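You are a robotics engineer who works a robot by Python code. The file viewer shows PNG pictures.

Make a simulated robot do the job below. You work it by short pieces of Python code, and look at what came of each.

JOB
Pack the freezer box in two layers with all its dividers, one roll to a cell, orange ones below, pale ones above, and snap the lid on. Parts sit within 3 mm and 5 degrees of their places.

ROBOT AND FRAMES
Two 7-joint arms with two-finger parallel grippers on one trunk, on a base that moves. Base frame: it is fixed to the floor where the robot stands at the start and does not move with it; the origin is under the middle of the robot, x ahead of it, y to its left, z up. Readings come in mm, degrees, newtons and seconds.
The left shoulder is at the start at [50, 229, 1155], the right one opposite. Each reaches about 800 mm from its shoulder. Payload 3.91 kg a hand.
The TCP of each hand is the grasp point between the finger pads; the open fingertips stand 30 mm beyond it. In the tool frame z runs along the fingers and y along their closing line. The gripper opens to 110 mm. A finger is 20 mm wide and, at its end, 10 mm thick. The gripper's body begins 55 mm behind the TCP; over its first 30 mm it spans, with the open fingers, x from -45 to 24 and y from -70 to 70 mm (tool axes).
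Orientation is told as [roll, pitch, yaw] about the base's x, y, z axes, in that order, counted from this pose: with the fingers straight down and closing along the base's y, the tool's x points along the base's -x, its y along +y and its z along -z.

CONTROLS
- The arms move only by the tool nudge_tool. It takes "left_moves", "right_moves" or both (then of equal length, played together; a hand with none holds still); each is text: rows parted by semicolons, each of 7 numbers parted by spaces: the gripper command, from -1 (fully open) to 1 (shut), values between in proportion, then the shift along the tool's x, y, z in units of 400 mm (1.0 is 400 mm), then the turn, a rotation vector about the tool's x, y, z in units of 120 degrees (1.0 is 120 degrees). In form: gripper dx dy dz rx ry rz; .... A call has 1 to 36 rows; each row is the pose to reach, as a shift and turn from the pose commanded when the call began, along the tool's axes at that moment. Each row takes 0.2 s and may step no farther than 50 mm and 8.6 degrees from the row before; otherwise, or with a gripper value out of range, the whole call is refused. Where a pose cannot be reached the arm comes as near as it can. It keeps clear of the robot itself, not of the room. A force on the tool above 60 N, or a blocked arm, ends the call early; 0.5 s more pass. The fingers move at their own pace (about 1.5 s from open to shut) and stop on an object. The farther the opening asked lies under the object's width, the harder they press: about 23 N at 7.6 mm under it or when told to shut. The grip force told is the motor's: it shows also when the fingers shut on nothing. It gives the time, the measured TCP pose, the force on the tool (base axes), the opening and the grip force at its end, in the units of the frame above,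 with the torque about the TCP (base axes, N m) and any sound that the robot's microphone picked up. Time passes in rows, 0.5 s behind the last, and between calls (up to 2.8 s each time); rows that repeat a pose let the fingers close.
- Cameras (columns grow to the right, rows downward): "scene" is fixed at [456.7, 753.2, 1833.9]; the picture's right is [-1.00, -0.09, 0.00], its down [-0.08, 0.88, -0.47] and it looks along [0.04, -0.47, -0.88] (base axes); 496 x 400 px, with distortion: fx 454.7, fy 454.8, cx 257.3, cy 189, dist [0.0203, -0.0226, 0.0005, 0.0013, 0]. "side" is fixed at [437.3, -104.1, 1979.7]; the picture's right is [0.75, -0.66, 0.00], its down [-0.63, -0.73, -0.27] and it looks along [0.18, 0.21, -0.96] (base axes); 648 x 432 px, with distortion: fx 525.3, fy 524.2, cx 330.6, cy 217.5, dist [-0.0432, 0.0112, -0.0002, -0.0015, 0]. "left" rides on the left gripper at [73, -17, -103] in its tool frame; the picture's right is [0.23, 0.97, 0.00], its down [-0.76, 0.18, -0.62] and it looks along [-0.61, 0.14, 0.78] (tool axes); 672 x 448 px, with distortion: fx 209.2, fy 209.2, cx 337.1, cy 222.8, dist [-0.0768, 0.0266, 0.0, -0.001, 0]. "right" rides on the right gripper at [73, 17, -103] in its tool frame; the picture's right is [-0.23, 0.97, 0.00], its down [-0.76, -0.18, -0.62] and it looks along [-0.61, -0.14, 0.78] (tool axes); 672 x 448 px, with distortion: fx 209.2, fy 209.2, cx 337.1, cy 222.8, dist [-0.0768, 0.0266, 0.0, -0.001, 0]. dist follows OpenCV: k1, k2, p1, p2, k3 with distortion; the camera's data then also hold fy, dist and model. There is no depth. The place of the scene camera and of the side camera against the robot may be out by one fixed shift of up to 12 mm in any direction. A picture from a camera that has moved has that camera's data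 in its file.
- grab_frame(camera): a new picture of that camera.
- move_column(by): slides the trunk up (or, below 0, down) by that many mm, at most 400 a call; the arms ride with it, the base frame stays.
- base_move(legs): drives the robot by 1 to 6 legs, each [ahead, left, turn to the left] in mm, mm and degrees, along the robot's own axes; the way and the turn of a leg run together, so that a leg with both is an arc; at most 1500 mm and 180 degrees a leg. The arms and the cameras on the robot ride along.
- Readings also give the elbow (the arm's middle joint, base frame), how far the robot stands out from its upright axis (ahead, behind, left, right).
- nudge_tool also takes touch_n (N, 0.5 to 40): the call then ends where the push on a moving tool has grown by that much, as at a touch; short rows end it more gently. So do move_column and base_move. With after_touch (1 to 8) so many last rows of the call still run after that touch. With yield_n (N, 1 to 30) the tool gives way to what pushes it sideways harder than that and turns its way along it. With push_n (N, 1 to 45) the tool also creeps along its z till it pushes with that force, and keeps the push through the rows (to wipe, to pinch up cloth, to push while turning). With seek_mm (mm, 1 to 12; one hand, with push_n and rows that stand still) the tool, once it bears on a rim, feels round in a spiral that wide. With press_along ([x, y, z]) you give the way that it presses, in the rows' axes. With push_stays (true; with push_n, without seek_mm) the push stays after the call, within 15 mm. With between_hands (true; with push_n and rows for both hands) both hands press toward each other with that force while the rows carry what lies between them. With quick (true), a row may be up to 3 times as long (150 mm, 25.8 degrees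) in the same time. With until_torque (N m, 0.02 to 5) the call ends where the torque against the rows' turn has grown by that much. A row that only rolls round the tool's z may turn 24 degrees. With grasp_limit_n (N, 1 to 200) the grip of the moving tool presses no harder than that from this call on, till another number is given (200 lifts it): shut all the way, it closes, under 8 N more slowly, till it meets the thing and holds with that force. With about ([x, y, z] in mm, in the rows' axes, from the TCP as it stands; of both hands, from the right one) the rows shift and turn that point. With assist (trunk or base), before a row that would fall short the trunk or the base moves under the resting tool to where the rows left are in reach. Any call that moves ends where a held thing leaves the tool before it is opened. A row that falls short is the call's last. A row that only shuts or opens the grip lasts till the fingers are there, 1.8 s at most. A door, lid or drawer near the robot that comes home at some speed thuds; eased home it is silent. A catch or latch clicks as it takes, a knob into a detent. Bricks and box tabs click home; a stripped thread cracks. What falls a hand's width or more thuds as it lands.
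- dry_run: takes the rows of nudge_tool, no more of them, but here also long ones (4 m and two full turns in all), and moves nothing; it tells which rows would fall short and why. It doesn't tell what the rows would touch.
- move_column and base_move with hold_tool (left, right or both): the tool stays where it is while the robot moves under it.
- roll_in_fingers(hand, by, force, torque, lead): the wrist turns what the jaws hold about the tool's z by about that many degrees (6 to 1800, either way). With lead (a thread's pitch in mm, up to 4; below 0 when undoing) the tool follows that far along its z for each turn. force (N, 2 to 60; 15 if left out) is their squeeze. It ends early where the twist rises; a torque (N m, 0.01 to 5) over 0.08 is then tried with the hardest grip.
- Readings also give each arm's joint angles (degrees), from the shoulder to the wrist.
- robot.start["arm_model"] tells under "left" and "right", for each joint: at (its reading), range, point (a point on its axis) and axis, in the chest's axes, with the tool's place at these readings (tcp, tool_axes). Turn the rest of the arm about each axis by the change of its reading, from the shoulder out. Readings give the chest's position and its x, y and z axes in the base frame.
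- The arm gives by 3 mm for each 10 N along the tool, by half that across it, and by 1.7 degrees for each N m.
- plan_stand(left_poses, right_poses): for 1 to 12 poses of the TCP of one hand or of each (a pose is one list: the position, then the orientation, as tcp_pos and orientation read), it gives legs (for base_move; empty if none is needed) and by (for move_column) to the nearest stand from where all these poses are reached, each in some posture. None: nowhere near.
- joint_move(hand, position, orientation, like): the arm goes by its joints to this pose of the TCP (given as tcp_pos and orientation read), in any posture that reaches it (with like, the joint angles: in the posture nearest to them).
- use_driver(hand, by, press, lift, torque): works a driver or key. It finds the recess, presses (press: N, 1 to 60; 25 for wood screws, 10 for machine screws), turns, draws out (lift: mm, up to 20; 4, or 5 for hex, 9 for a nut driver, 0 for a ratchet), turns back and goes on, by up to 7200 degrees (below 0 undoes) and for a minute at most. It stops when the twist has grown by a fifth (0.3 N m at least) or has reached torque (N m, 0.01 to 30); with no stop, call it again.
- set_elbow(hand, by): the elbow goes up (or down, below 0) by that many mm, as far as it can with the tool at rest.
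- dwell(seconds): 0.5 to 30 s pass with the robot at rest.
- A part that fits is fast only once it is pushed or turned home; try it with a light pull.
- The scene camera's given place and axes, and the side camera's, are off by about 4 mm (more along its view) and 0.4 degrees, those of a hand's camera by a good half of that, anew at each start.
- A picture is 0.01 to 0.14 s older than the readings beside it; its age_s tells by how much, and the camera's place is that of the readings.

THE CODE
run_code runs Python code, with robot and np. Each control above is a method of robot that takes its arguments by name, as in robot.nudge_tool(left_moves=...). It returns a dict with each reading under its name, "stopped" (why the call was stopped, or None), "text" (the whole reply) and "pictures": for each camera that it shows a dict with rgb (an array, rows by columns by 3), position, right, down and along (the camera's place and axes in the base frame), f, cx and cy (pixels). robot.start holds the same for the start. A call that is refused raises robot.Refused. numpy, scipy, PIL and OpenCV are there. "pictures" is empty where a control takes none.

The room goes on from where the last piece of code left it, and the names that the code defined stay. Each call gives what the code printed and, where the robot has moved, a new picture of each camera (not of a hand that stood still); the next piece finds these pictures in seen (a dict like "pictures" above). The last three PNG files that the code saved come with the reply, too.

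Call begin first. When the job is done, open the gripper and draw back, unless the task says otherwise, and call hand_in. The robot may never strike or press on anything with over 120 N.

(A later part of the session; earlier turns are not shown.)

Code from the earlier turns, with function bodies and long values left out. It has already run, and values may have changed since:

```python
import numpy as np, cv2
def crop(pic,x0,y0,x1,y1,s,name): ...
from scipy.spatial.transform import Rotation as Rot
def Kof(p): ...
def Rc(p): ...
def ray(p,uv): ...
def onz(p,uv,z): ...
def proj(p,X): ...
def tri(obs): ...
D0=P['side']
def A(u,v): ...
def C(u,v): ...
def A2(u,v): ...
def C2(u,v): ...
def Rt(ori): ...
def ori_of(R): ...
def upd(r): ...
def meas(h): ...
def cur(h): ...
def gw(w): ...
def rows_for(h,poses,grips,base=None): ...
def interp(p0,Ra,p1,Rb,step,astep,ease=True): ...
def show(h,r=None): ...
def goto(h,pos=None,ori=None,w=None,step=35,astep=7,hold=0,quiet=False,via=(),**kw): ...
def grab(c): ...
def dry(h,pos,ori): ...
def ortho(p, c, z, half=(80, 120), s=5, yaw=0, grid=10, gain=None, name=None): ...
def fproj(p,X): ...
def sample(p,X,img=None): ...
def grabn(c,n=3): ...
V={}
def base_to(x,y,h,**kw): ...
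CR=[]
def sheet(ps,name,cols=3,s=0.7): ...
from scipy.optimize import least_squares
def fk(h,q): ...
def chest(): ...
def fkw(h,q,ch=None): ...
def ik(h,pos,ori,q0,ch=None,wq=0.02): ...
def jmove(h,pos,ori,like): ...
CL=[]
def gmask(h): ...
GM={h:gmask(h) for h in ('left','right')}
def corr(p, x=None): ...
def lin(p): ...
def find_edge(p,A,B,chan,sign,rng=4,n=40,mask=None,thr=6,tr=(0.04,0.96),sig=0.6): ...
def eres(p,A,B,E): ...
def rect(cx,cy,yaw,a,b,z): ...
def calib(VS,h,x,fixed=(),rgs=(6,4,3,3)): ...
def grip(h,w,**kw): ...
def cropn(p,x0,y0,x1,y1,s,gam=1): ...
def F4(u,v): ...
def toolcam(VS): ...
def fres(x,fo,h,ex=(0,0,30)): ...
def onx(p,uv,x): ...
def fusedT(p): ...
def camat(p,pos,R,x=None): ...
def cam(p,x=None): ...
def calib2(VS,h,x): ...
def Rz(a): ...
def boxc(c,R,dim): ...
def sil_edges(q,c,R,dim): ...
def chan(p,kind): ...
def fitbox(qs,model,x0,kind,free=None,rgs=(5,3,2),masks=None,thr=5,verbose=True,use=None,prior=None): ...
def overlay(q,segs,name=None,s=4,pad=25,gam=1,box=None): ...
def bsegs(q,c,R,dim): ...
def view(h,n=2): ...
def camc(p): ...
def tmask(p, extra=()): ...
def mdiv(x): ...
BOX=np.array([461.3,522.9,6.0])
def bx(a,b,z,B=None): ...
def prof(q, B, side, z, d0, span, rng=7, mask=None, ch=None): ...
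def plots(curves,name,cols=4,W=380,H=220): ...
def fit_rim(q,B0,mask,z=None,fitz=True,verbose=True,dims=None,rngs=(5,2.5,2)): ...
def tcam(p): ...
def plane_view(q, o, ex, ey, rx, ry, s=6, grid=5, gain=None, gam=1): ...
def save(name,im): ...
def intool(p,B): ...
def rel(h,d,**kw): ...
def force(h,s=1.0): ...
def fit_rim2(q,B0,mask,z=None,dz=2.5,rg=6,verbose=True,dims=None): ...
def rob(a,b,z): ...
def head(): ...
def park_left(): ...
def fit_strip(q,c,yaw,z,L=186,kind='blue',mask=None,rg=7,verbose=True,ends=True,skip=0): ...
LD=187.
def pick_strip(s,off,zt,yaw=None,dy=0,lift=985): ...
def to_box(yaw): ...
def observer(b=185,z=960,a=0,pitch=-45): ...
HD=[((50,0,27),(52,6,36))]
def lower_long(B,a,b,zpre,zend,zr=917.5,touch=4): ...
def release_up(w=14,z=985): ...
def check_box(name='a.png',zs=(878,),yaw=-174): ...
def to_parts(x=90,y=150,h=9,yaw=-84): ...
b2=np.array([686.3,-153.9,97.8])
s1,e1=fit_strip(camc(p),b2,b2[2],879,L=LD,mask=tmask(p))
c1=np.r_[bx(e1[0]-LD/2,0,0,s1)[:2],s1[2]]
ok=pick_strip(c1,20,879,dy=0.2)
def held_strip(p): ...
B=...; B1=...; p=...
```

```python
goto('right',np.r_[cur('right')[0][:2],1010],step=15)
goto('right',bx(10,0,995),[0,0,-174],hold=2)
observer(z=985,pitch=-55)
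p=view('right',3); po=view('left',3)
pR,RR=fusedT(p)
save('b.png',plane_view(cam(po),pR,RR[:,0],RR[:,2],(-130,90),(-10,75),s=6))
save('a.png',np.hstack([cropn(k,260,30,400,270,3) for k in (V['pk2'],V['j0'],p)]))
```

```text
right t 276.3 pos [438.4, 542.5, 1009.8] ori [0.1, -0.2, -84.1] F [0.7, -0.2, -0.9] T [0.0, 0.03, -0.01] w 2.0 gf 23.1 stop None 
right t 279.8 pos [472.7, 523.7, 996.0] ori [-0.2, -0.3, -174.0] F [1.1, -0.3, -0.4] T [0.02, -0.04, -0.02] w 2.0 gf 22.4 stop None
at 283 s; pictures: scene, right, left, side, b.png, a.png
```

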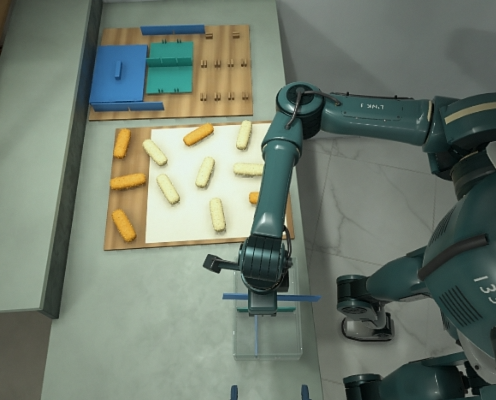

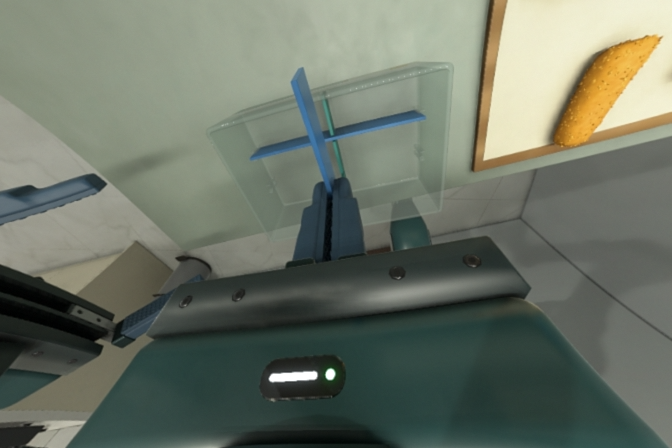

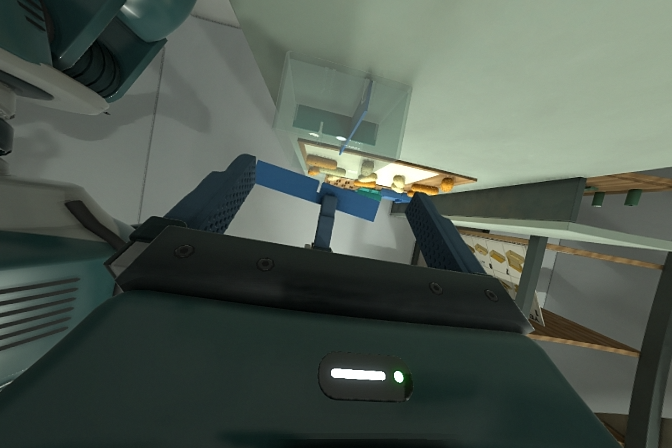

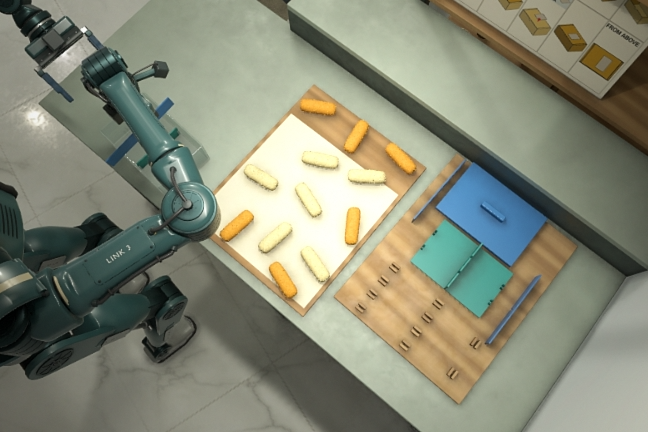

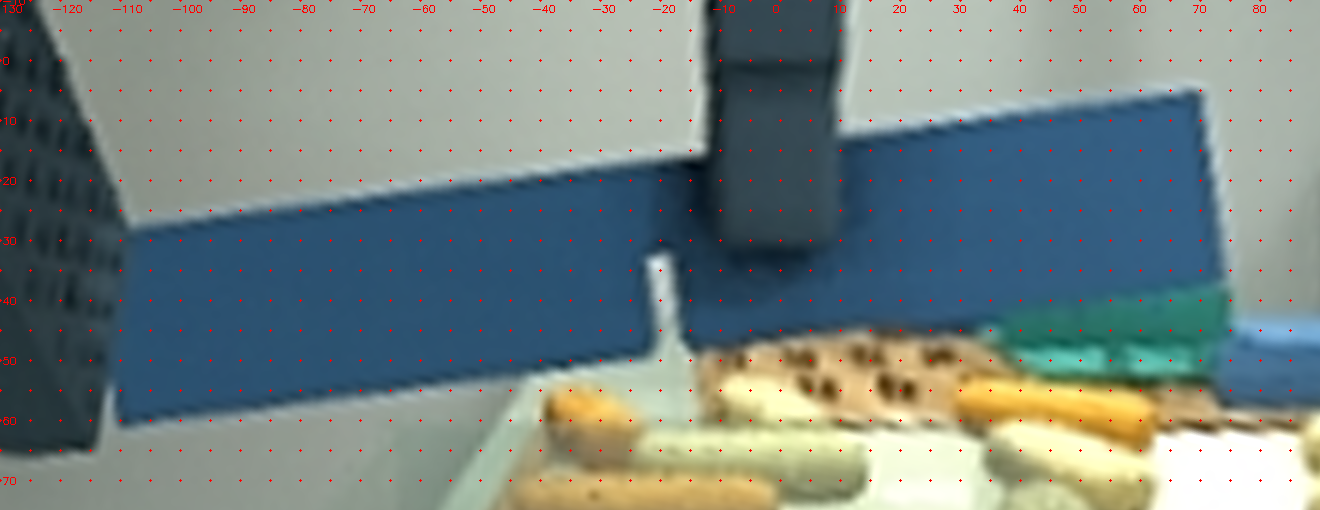

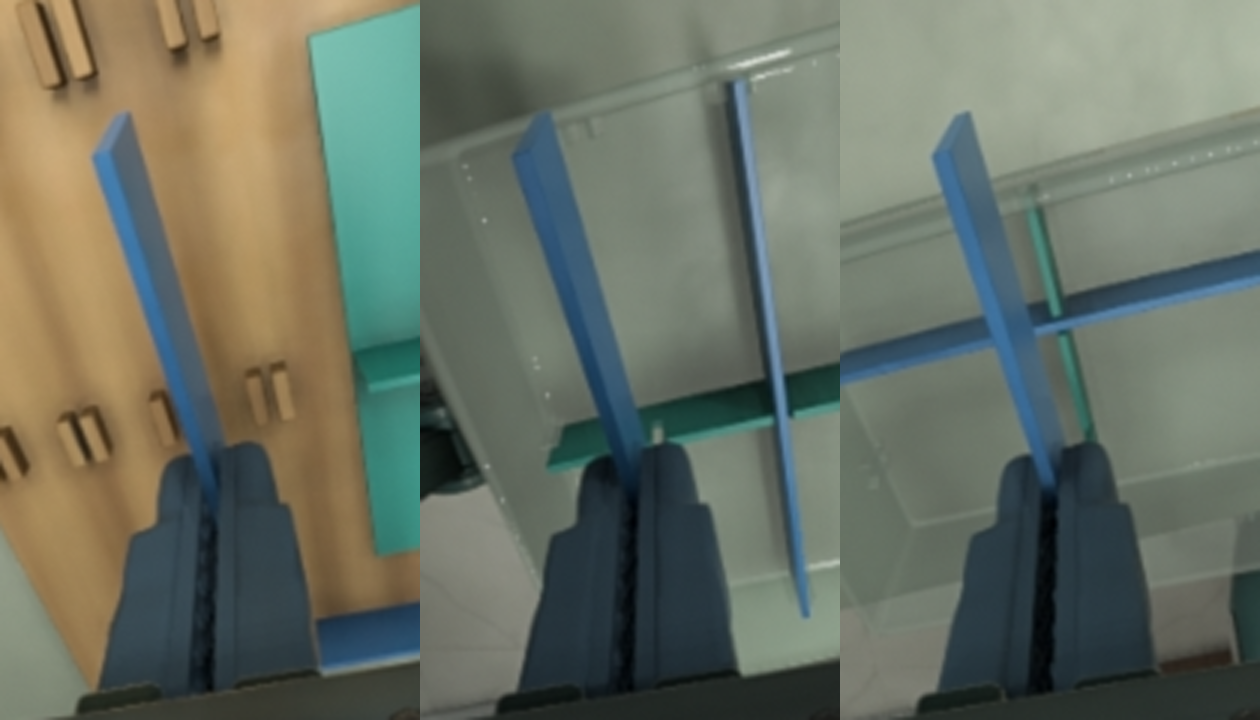

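```python
def held_frame(N,tilt,y=-0.25):
    t=np.radians(tilt); u=np.array([np.cos(t),0,-np.sin(t)]); v=np.array([np.sin(t),0,np.cos(t)])
    return np.array([N[0],y,N[1]])-93.3*u, np.array([u,[0,1,0],v])
def long_pose(B,a,b,ztop,H):
    R=Rt([0,0,B[2]-90])@H[1]; return bx(a,b,ztop,B)-R@H[0],R
H=held_frame((71.4,4.2),7.4)
observer()
goto('right',*long_pose(B1,-21.1,0,965,H),via=[long_pose(B1,-21.1,0,990,H)],hold=2)
p=view('right',3); V['j0']=p; q=camc(p); m=tmask(p,HD); B1=fit_rim2(q,B1,m,z=917.5)
sb,eb=fit_strip(q,bx(21.5,0,0,B1),B1[2]+90,878,L=LD,mask=m); print(Rz(B1[2]).T@(np.r_[sb[:2]-B1[:2],0]))
save('c.png',np.vstack([ortho(q,B1[:2],z,half=(75,115),s=4.5,yaw=B1[2],gain=(15,98)) for z in (B1[3],965)]))
```

```text
right t 289.7 pos [437.2, 542.5, 977.8] ori [0.0, -7.3, -83.5] F [0.3, 0.2, -0.4] T [0.02, 0.01, -0.01] w 2.0 gf 23.0 stop None 
rim [461.6, 522.45, 6.08, 918.08] n [6, 0, 3, 3] of [8, 0, 4, 3] med 0.06 [0.0, 0.0, 0.06, -0.02]
strip [483.28, 524.76, 96.08] n 21 span -76.0 84.0 wid 3.2 med 0.1 ends +,- [93.3, nan]
[21.8  0.   0. ]
at 290 s; pictures: scene, right, left, side, c.png
```

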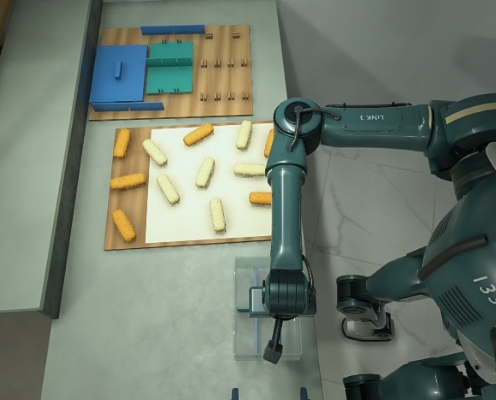

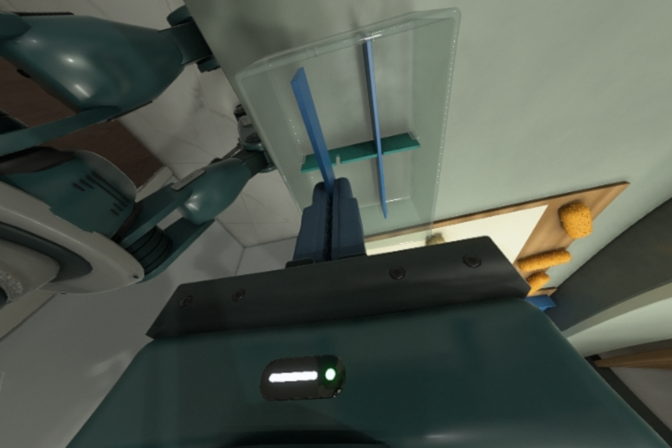

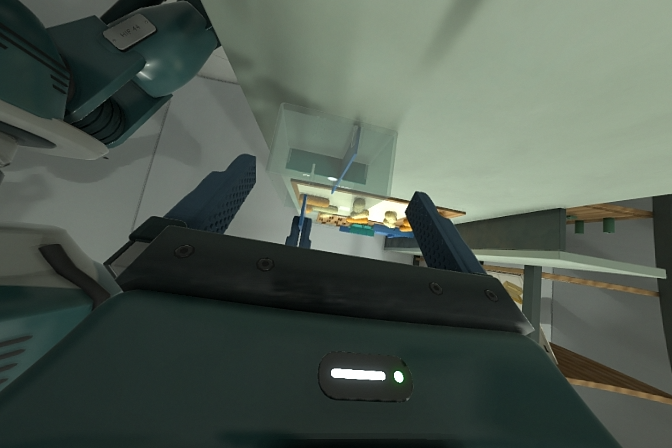

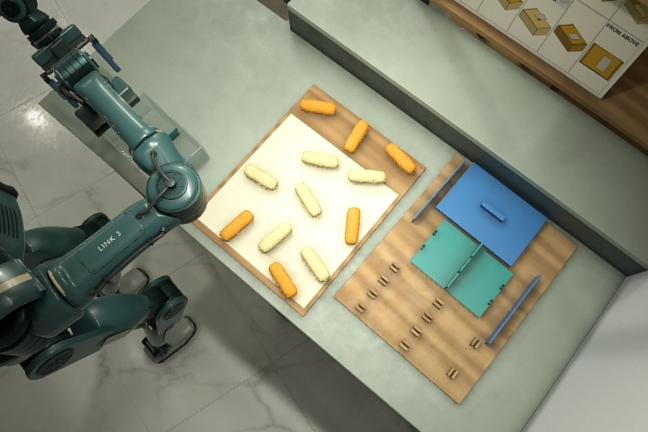

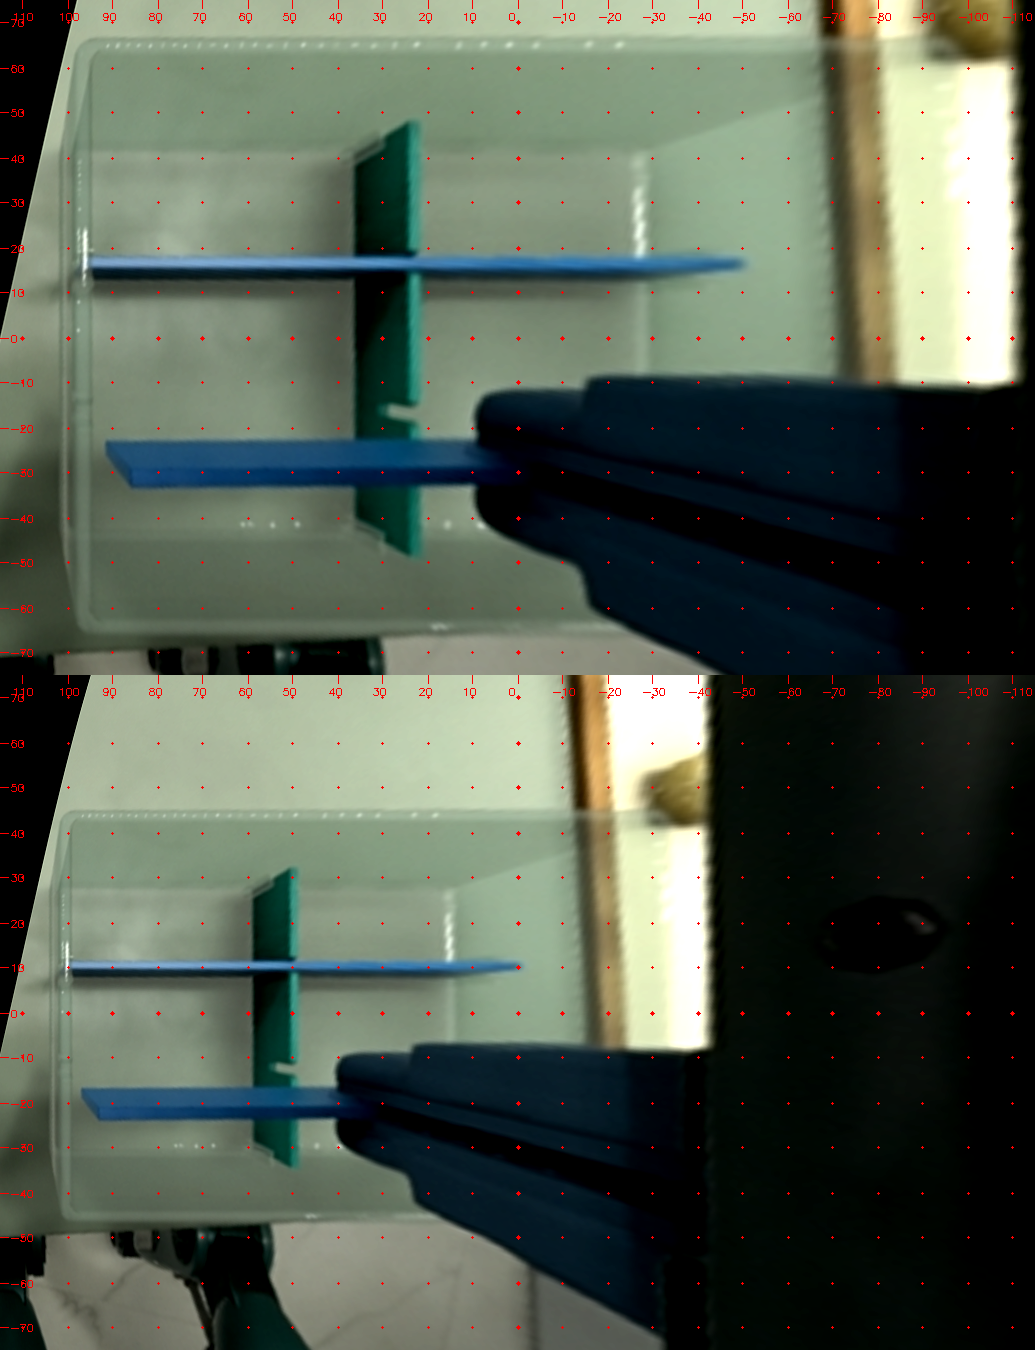

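```python
def insert_long(B,a,H,zpre,zseat,b=0.0,ref=None):
    goto('right',*long_pose(B,a,b,955,H),hold=1,quiet=True)
    r=goto('right',*long_pose(B,a,b,max(942,zpre),H),step=4,touch_n=2.5,quiet=True)
    if r['stopped']: show('right'); return None
    if zpre<942:
        r=goto('right',*long_pose(B,a,b,zpre,H),step=7,touch_n=3,hold=1)
        if r['stopped']: return None
    p=view('right',3); V['j1']=p; q=camc(p); m=tmask(p,HD); B2=fit_rim2(q,B,m,z=917.5,rg=3)
    if ref is not None:
        sb,eb=fit_strip(q,bx(ref,0,0,B2),B2[2]+90,zseat,L=LD,mask=m); print('ref',Rz(B2[2]).T@(np.r_[sb[:2]-B2[:2],0]))
    save('a.png',np.vstack([ortho(q,B2[:2],z,half=(75,115),s=4.5,yaw=B2[2],gain=(15,98)) for z in (zpre,zseat)]))
    return B2
B1[2]=6.12
B2=insert_long(B1,-21.0,H,915,878,ref=21.5)
```

```text
right t 293.2 pos [438.5, 542.8, 928.4] ori [0.0, -7.2, -84.1] F [0.2, 0.7, 0.0] T [-0.01, 0.0, -0.01] w 2.0 gf 23.2 stop None 
rim [461.37, 522.62, 6.3, 917.75] n [5, 0, 2, 3] of [5, 0, 3, 3] med 0.08 [-0.03, 0.0, 0.0, -0.04]
strip [482.9, 524.99, 96.48] n 21 span -76.0 84.0 wid 3.2 med 0.0 ends +,- [93.3, nan]
ref [21.7  0.   0. ]
at 293 s; pictures: scene, right, side, a.png
```

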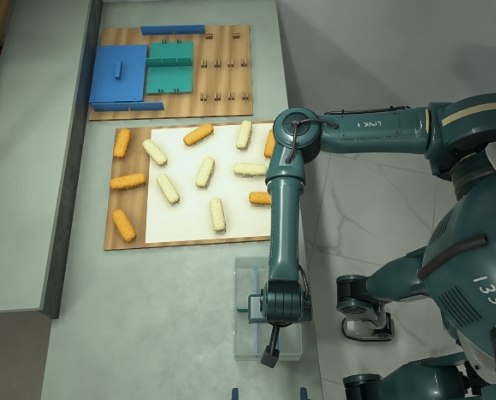

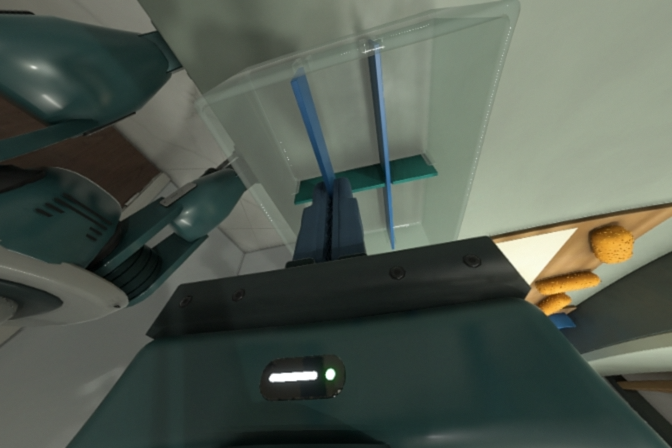

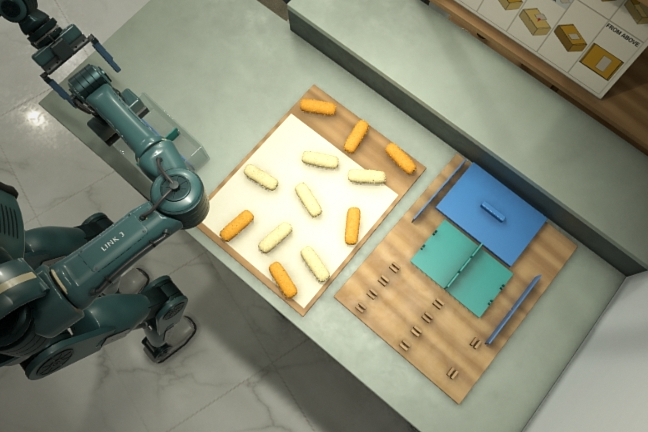

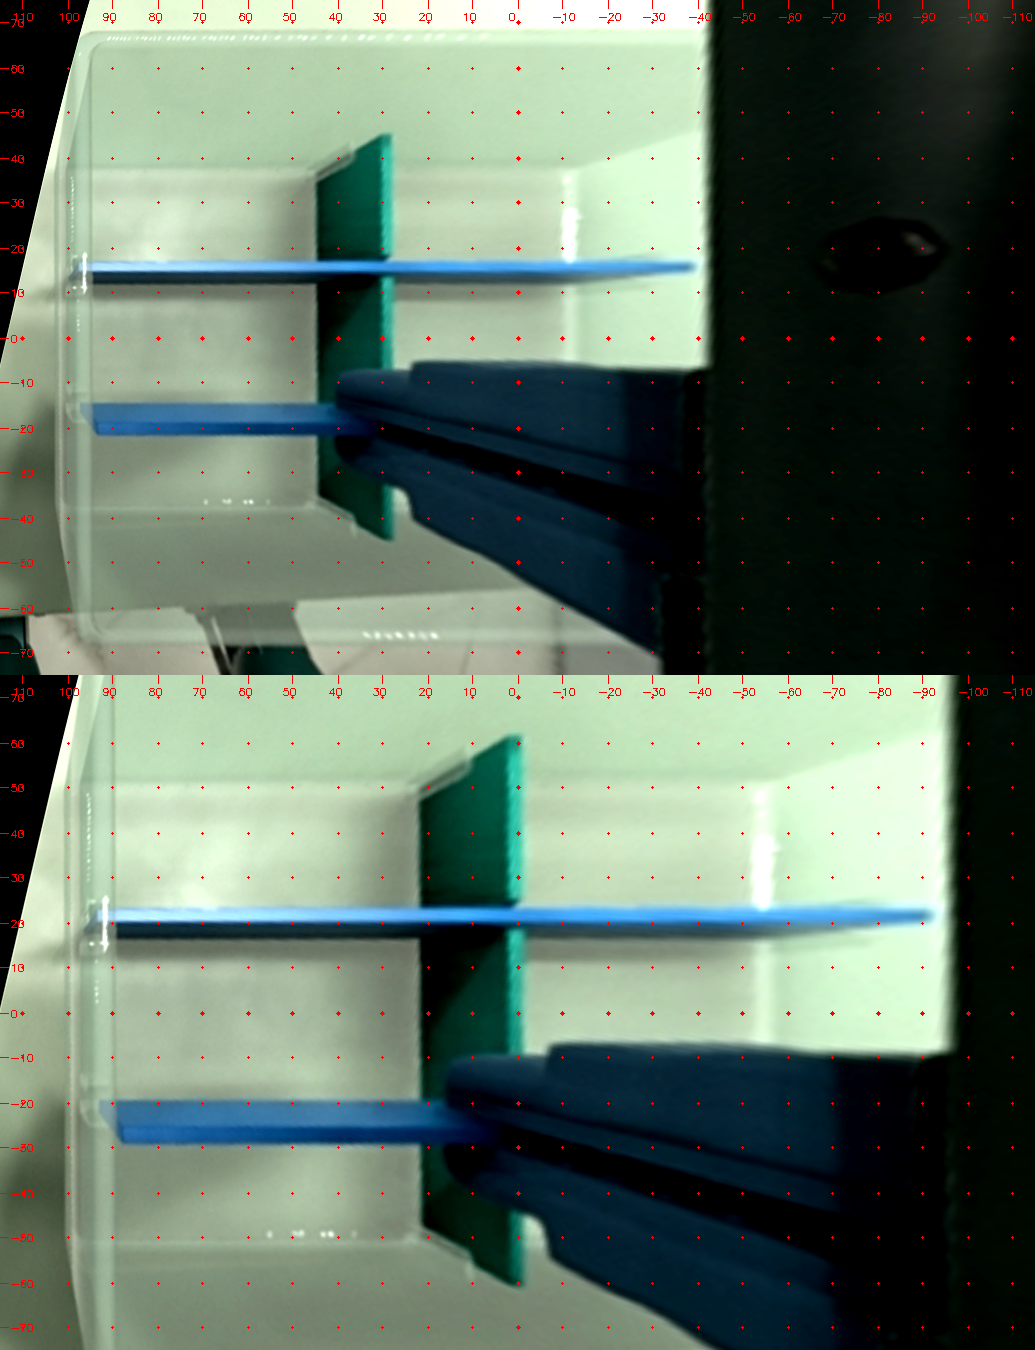

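```python
goto('right',*long_pose(B2,-21.5,0,913,H),hold=1,quiet=True)
r=goto('right',*long_pose(B2,-21.5,0,872,H),step=2.5,touch_n=4); force('right',1.5)
pp,RR=meas('right'); print('top at',pp+RR@H[0])
V['o5']=view('left',3); save('b.png',cropn(V['o5'],250,95,420,235,7))
```

```text
right t 297.2 pos [437.1, 541.4, 893.3] ori [0.0, -7.3, -83.7] F [-0.2, -0.5, -0.6] T [0.02, 0.0, -0.03] w 2.0 gf 23.1 stop stopped in row 16 (right hand): the force on the tool changed by as much as was asked; the commanded pose now lies on the row's line, as far along as the tool got 
mean F [-0.5, -0.6, -0.1] T [0.02, -0.01, -0.03] pos [437.1, 541.4, 893.3]
top at [439.4 518.5 879.9]
at 299 s; pictures: scene, right, side, b.png
```

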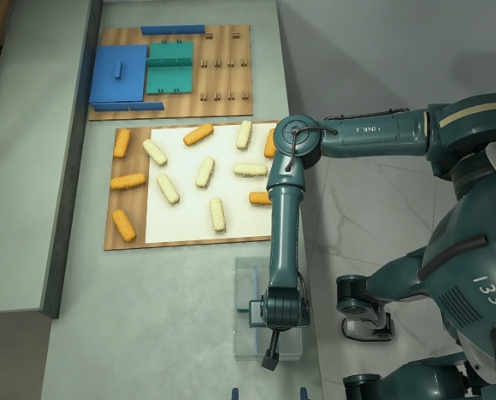

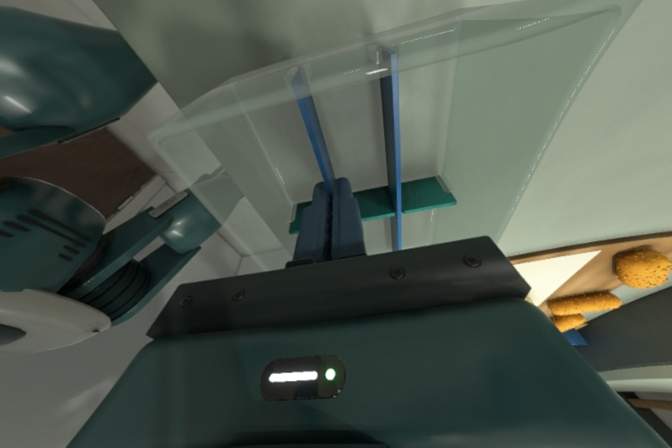

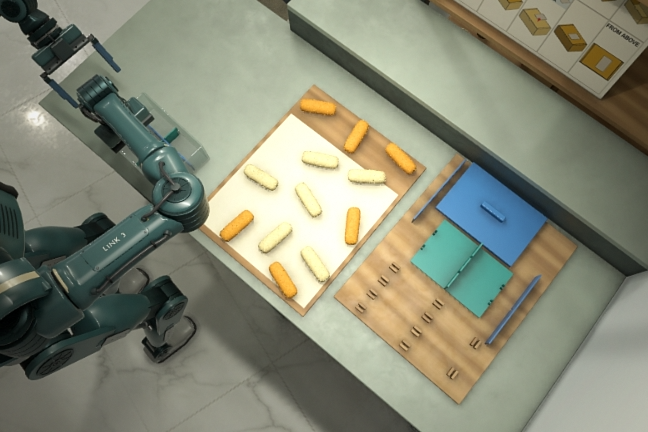

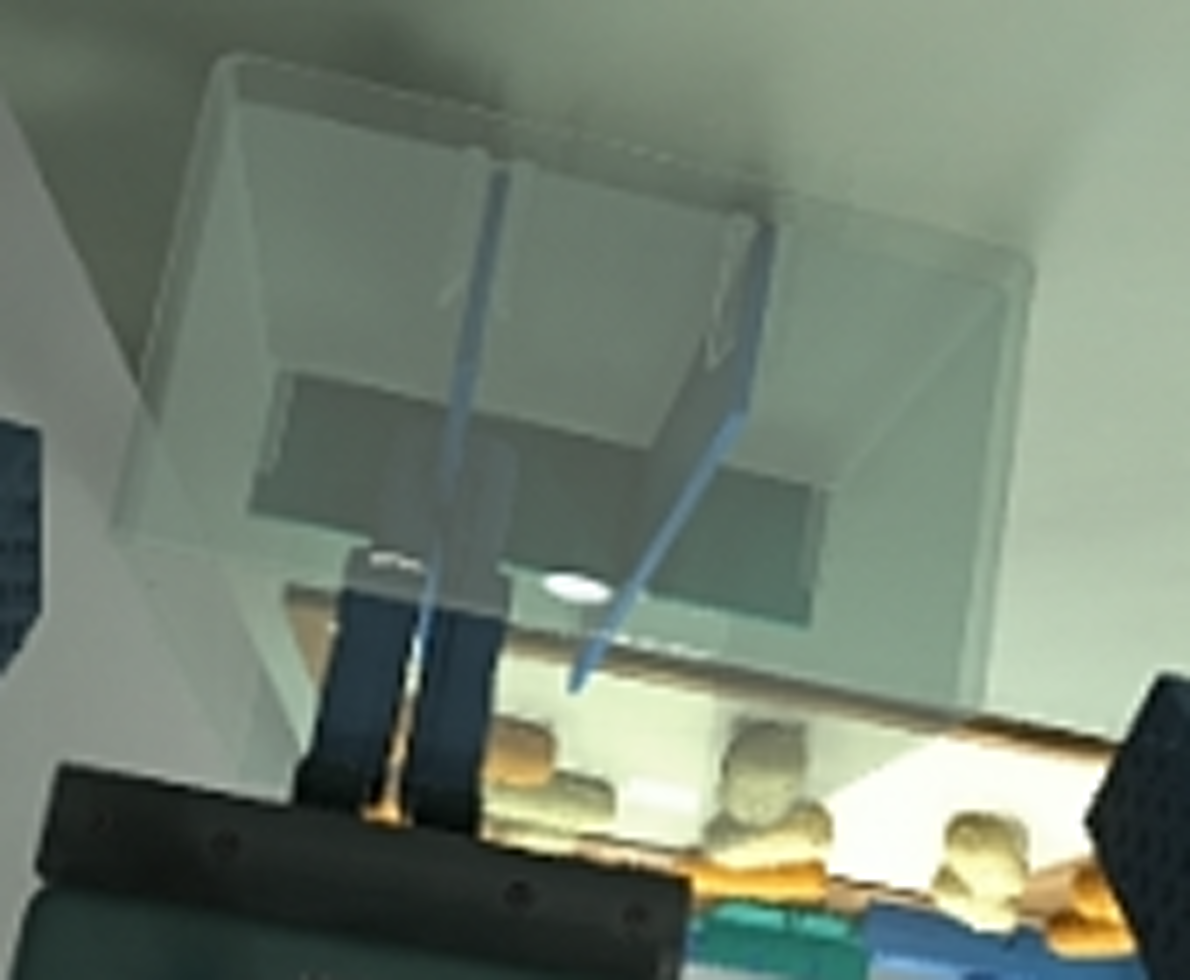

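```python
release_up()
goto('right',bx(-90,21,990),[0,0,-174],w=110,hold=2,quiet=True); pa=view('right',3)
Bq=check_box('c.png')
goto('right',bx(35,0,990),[0,0,6],hold=2,quiet=True); pb=view('right',3)
goto('right',bx(-10,0,965),[0,0,6],hold=2,quiet=True); pc=view('right',3)
def mlong(x):
    R=Rz(x[2])@Rot.from_euler('y',x[7],degrees=True).as_matrix()
    return np.array([x[0],x[1],x[3]])-R[:,2]*x[6]/2,R,(x[4],x[5],x[6])
q=cam(pc); Bc=fit_rim2(q,BOX,tmask(pc),z=917.5)
ex=Rz(Bc[2])@np.array([0,-1.,0])
save('a.png',np.vstack([plane_view(q,bx(a,0,0,Bc),ex,(0,0,-1),(-105,105),(-895,-835),s=6) for a in (-21.3,21.3)]))
V['o5']=view('left',3); save('b.png',cropn(V['o5'],250,95,420,235,7))
```

```text
right t 299.9 pos [439.2, 542.5, 894.3] ori [0.0, -7.3, -83.7] F [0.7, -0.7, -0.2] T [0.01, 0.05, 0.0] w 14.1 gf 0.1 stop None 
rim [461.01, 523.04, 6.11, 917.61] n [3, 4, 5, 5] of [3, 4, 7, 5] med 0.04 [-0.04, 0.04, 0.03, 0.04]
rim [460.04, 522.42, 6.04, 917.92] n [0, 2, 8, 2] of [0, 2, 8, 2] med 0.11 [0.0, 0.01, -0.01, 0.0]
at 315 s; pictures: scene, right, side, c.png, a.png, b.png
```

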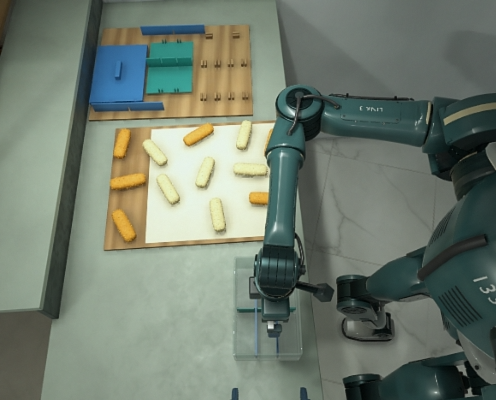

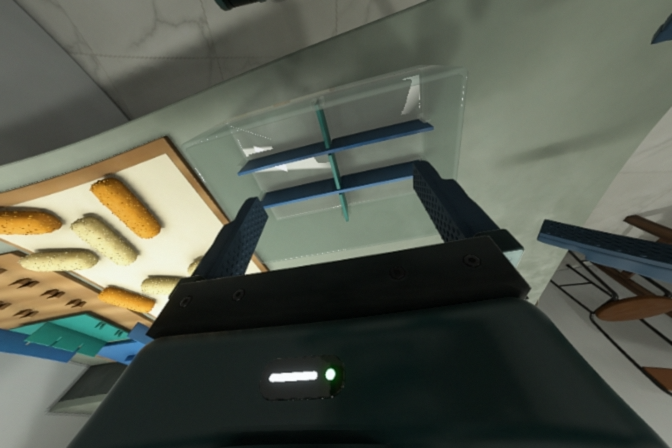

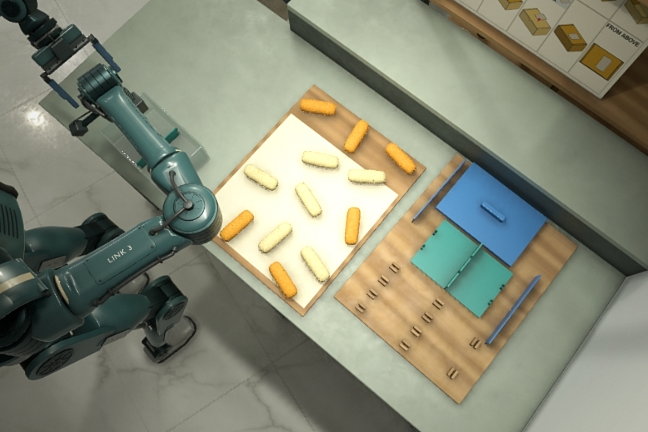

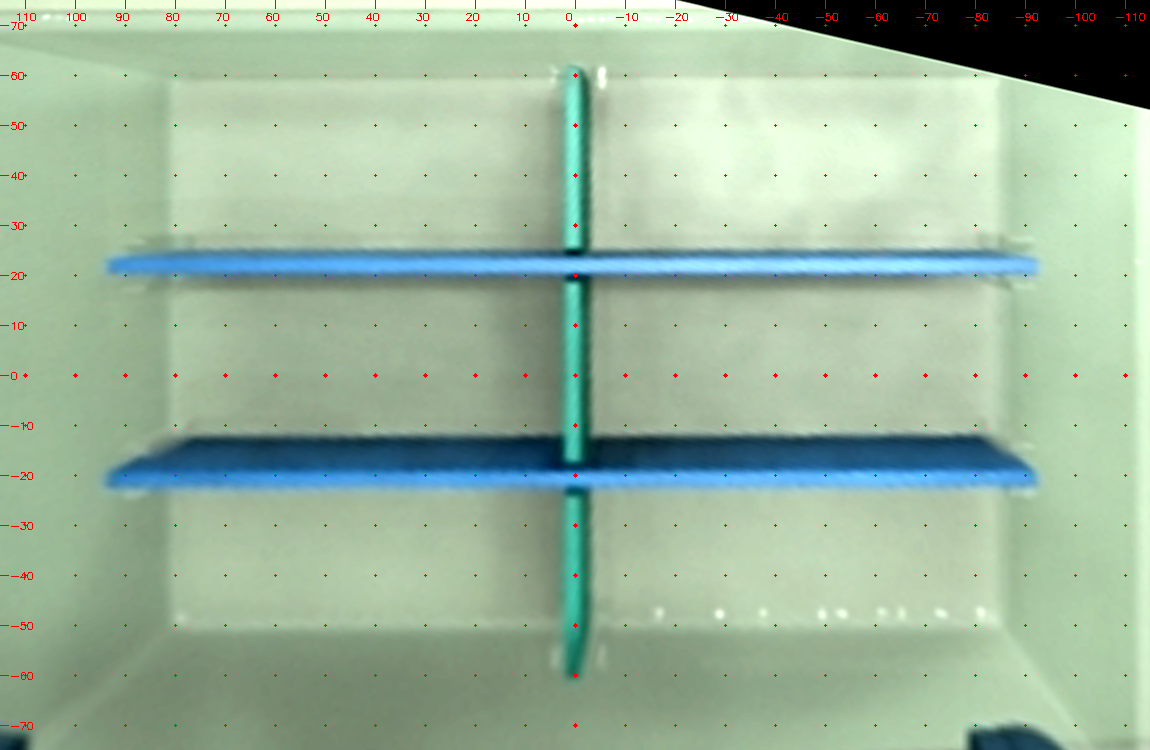

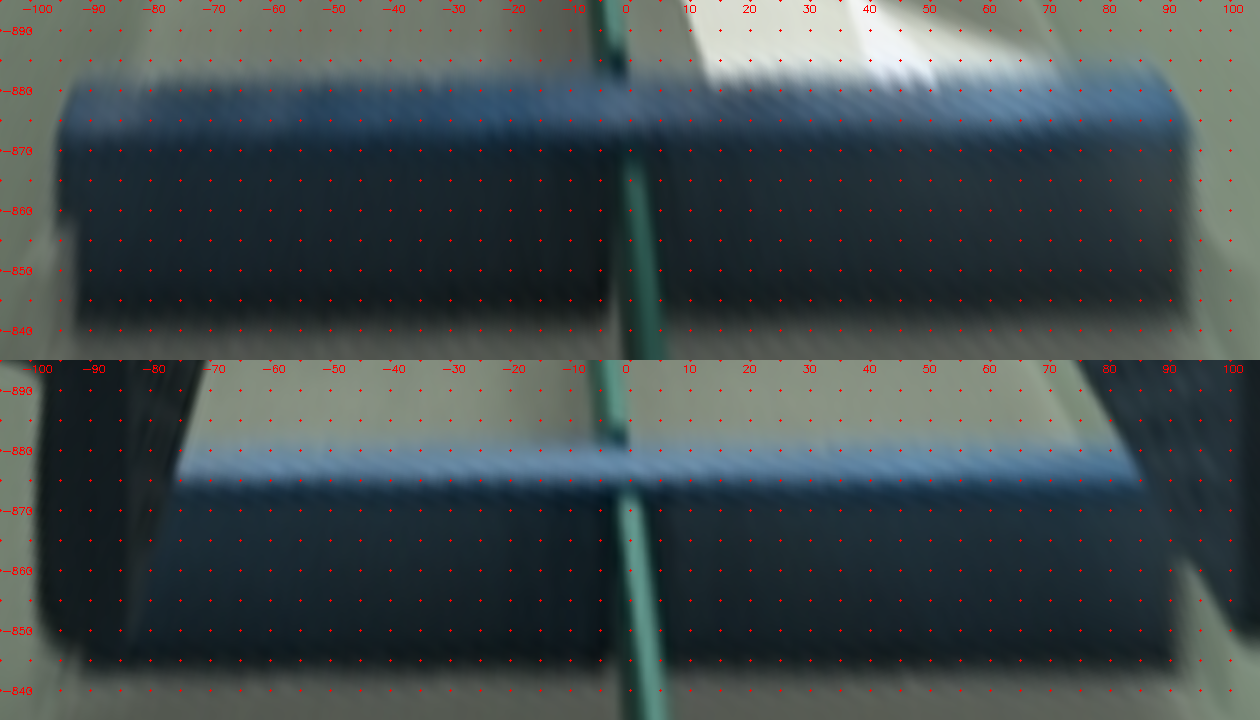

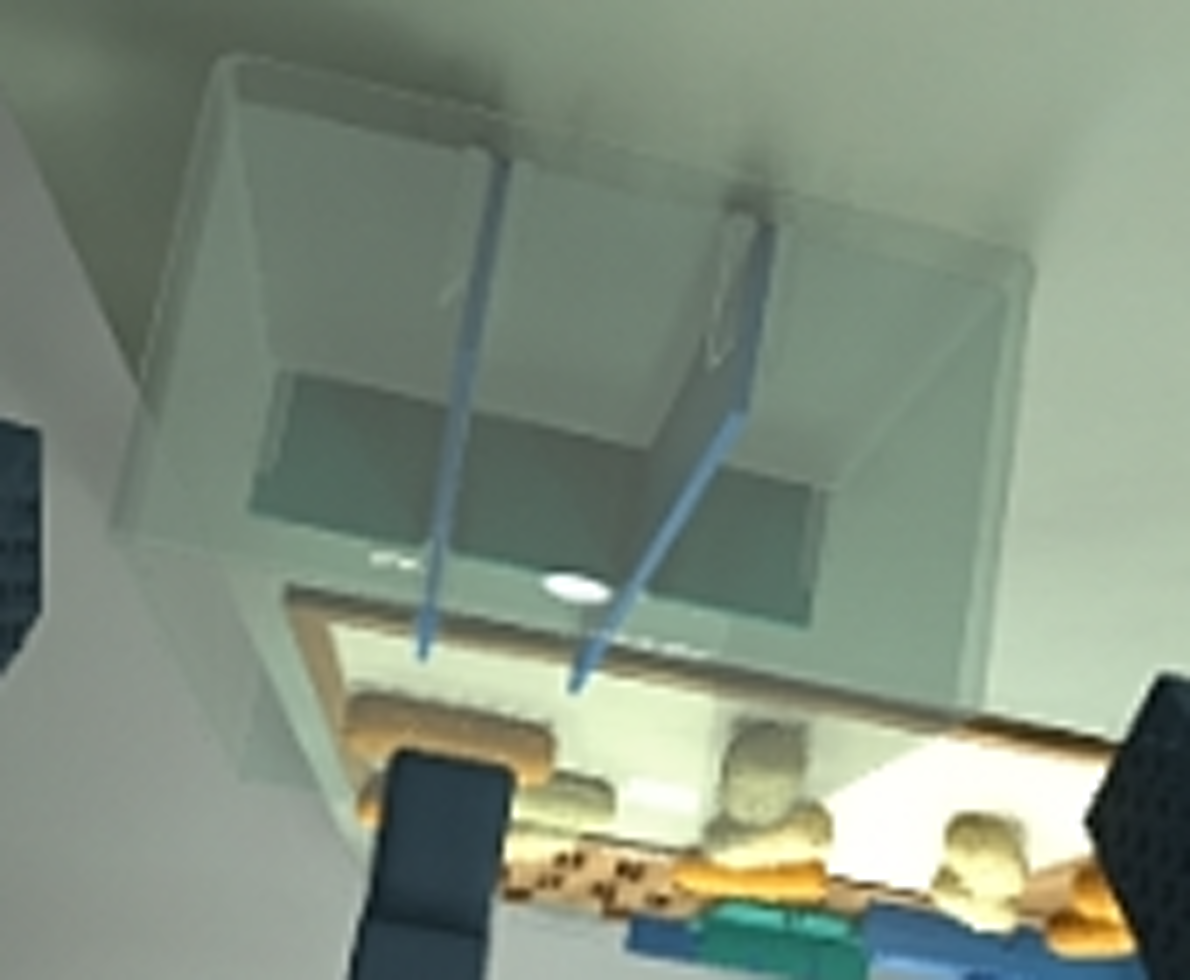

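```python
def spow(x,e): return np.sign(x)*np.abs(x)**e
_u,_v=np.meshgrid(np.linspace(-np.pi/2,np.pi/2,25),np.linspace(-np.pi,np.pi,41)[:-1],indexing='ij')
def roll_pts(x):
    cx,cy,yaw,cz,a,b,c,e1,e2=x[:9]
    Pn=np.stack([a*spow(np.sin(_u),e1),b*spow(np.cos(_u),e1)*spow(np.cos(_v),e2),c*spow(np.cos(_u),e1)*spow(np.sin(_v),e2)],-1).reshape(-1,3)
    return Pn@Rz(yaw).T+np.array([cx,cy,cz])
ANG=np.radians(np.arange(0,360,10)); DIRS=np.c_[np.cos(ANG),np.sin(ANG)]
def roll_obs(q,x,kind,mask=None,grow=7):
    uv=fproj(q,roll_pts(x)); H,W=q['rgb'].shape[:2]
    if uv[:,0].min()<4 or uv[:,1].min()<4 or uv[:,0].max()>W-5 or uv[:,1].max()>H-5: return None
    hull=cv2.convexHull(uv.astype(np.int32)); m=np.zeros((H,W),np.uint8); cv2.fillConvexPoly(m,hull,1)
    if mask is not None and (m&(1-mask)).any(): return None
    r=q['rgb'].astype(np.float32); sat=(r[...,0]-r[...,2])/(r[...,0]+10)
    ring=cv2.dilate(m,np.ones((2*grow+1,2*grow+1),np.uint8))-cv2.dilate(m,np.ones((grow+1,grow+1),np.uint8))
    th=0.5*(np.median(sat[cv2.erode(m,np.ones((5,5),np.uint8))>0])+np.percentile(sat[ring>0],70))
    S=4; x0,y0=np.maximum(uv.min(0).astype(int)-grow-6,0); x1,y1=uv.max(0).astype(int)+grow+6
    sub=cv2.resize(cv2.GaussianBlur(sat,(0,0),0.7)[y0:y1,x0:x1],None,fx=S,fy=S,interpolation=cv2.INTER_LINEAR)
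    bw=cv2.morphologyEx((sub>th).astype(np.uint8),cv2.MORPH_OPEN,cv2.getStructuringElement(cv2.MORPH_ELLIPSE,(21,21)))
    n,lab=cv2.connectedComponents(bw); c=((uv.mean(0)-[x0,y0])*S).astype(int); l=lab[c[1],c[0]]
    if l==0: return None
    yy,xx=np.nonzero(lab==l); pts=np.c_[(xx+.5)/S-.5+x0,(yy+.5)/S-.5+y0]
    return (pts@DIRS.T).max(0)
def fit_roll(qs,x0,free,kind='o',masks=None,verbose=True):
    x=np.array(x0,float); free=list(free)
    for it in range(2):
        obs=[(q,roll_obs(q,x,kind,masks[i] if masks else None)) for i,q in enumerate(qs)]; obs=[o for o in obs if o[1] is not None]
        if not obs: print('no view'); return None
        def f(y):
            xx=x.copy(); xx[free]=y; X=roll_pts(xx)
            return np.concatenate([(fproj(q,X)@DIRS.T).max(0)-s for q,s in obs])
        s=least_squares(f,x[free],loss='cauchy',f_scale=0.7); x[free]=s.x
    if verbose: print('roll',np.round(x,2).tolist(),'views',len(obs),'med',np.round(np.median(abs(s.fun)),2))
    return x
qs=[cam(p) for p in CL+CR]; ms=[GM[p['hand']] for p in CL+CR]
for c in [(483,258,4),(482,99,80),(676,90,-37)]:
    fit_roll(qs,[*c,860,42,15,12,0.4,0.8],range(9),masks=ms)
```

```text
roll [482.96, 258.2, 2.62, 860.78, 42.73, 15.41, 16.11, 0.49, 0.81] views 10 med 0.64
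roll [483.26, 99.3, 82.05, 859.8, 42.5, 15.52, 18.22, 0.48, 1.0] views 11 med 0.5
code47:2: RuntimeWarning: overflow encountered in power
  def spow(x,e): return np.sign(x)*np.abs(x)**e
code47:6: RuntimeWarning: invalid value encountered in multiply
  Pn=np.stack([a*spow(np.sin(_u),e1),b*spow(np.cos(_u),e1)*spow(np.cos(_v),e2),c*spow(np.cos(_u),e1)*spow(np.sin(_v),e2)],-1).reshape(-1,3)
code47:2: RuntimeWarning: divide by zero encountered in power
  def spow(x,e): return np.sign(x)*np.abs(x)**e
code47:2: RuntimeWarning: invalid value encountered in multiply
  def spow(x,e): return np.sign(x)*np.abs(x)**e
code47:7: RuntimeWarning: invalid value encountered in matmul
  return Pn@Rz(yaw).T+np.array([cx,cy,cz])
code5:23: RuntimeWarning: invalid value encountered in matmul
  c=(X-p['position'])@Rc(p).T
code5:24: RuntimeWarning: overflow encountered in multiply
  zc=np.maximum(c[...,2],1e-3); x=c[...,0]/zc;y=c[...,1]/zc;k1,k2,p1,p2,k3=p['dist'];r2=x*x+y*y
code5:25: RuntimeWarning: overflow encountered in multiply
  f=1+k1*r2+k2*r2*r2+k3*r2**3
code5:25: RuntimeWarning: invalid value encountered in add
  f=1+k1*r2+k2*r2*r2+k3*r2**3
code5:25: RuntimeWarning: overflow encountered in power
  f=1+k1*r2+k2*r2*r2+k3*r2**3
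code5:25: RuntimeWarning: invalid value encountered in multiply
  f=1+k1*r2+k2*r2*r2+k3*r2**3
code5:26: RuntimeWarning: overflow encountered in multiply
  xd=x*f+2*p1*x*y+p2*(r2+2*x*x); yd=y*f+p1*(r2+2*y*y)+2*p2*x*y
code5:26: RuntimeWarning: invalid value encountered in multiply
  xd=x*f+2*p1*x*y+p2*(r2+2*x*x); yd=y*f+p1*(r2+2*y*y)+2*p2*x*y
roll [676.42, 89.93, -37.02, 860.1, 41.21, 16.31, 11.65, 0.46, 0.0] views 10 med 11.64
at 315 s; pictures: none, as the robot has not moved
```

```python
RS=[860.3,42.3,15.2,12.3,0.48,0.85]
ROLL={'o1':[803,360,30],'o2':[822,244,-2],'o3':[862,135,-84],'o4':[676.4,89.9,-37],'o5':[483.3,99.3,82],'o6':[483,258.2,2.6],'p1':[722,256,-60],'p2':[775,156,-45],'p3':[640,200,81],'p4':[594,311,100],'p5':[531,182,3],'p6':[557,81,82]}
# rough directions from the side picture
ends={'o1':((301,103),(334,109)),'o2':((364,121),(348,151)),'o3':((389,145),(414,172)),'o4':((354,208),(351,243)),'o5':((274,264),(292,296)),'o6':((222,238),(252,213)),
'p1':((302,156),(338,162)),'p2':((348,175),(385,177)),'p3':((298,184),(318,215)),'p4':((246,167),(276,187)),'p5':((261,250),(290,226)),'p6':((304,248),(327,280))}
off=np.array([483,258.2])-0.5*(onz(D0,ends['o6'][0],863)+onz(D0,ends['o6'][1],863))[:2]
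for k,(a,b) in ends.items():
    A_,B_=onz(D0,a,863),onz(D0,b,863); d=B_-A_; y=(np.degrees(np.arctan2(d[1],d[0]))+90)%180-90
    ROLL[k]=[*(0.5*(A_+B_)[:2]+off),y]; print(k,np.round(ROLL[k],1))
def look_roll(k,yaw,z=950,ahead=45,name='a.png'):
    c=ROLL[k]; B_=np.array([c[0],c[1],yaw])
    pc,_=cur('right')
    goto('right',bx(ahead,8,z,B_),[0,0,yaw],w=50,via=[(np.r_[pc[:2],max(pc[2],1000)],None),(bx(ahead,8,1000,B_),[0,0,yaw])],hold=2,quiet=True)
    p=view('right',3); V['r']=p; q=camc(p)
    x=fit_roll([q],[c[0],c[1],yaw,*RS],(0,1,2),masks=[tmask(p)])
    xx=np.array([c[0],c[1],yaw]) if x is None else x
    im=ortho(q,xx[:2],862,half=(60,50),s=6,yaw=xx[2],grid=5); save(name,im); return x
x=look_roll('o6',2.6)
```

```text
o1 [806.6 363.7 -52.4]
o2 [824.1 246.8  22.3]
o3 [865.  136.9  88.5]
o4 [674.9  91.6  43.6]
o5 [482.2  98.8  79.2]
o6 [483.  258.2   1. ]
p1 [723.3 257.8 -51.2]
p2 [775.8 157.4 -44.3]
p3 [639.8 201.9  81. ]
p4 [594.1 312.3 -75.7]
p5 [529.  180.6   0.2]
p6 [557.3  79.7  84.6]
roll [485.91, 259.19, 2.28, 860.3, 42.3, 15.2, 12.3, 0.48, 0.85] views 1 med 0.24
at 318 s; pictures: scene, right, side, a.png
```

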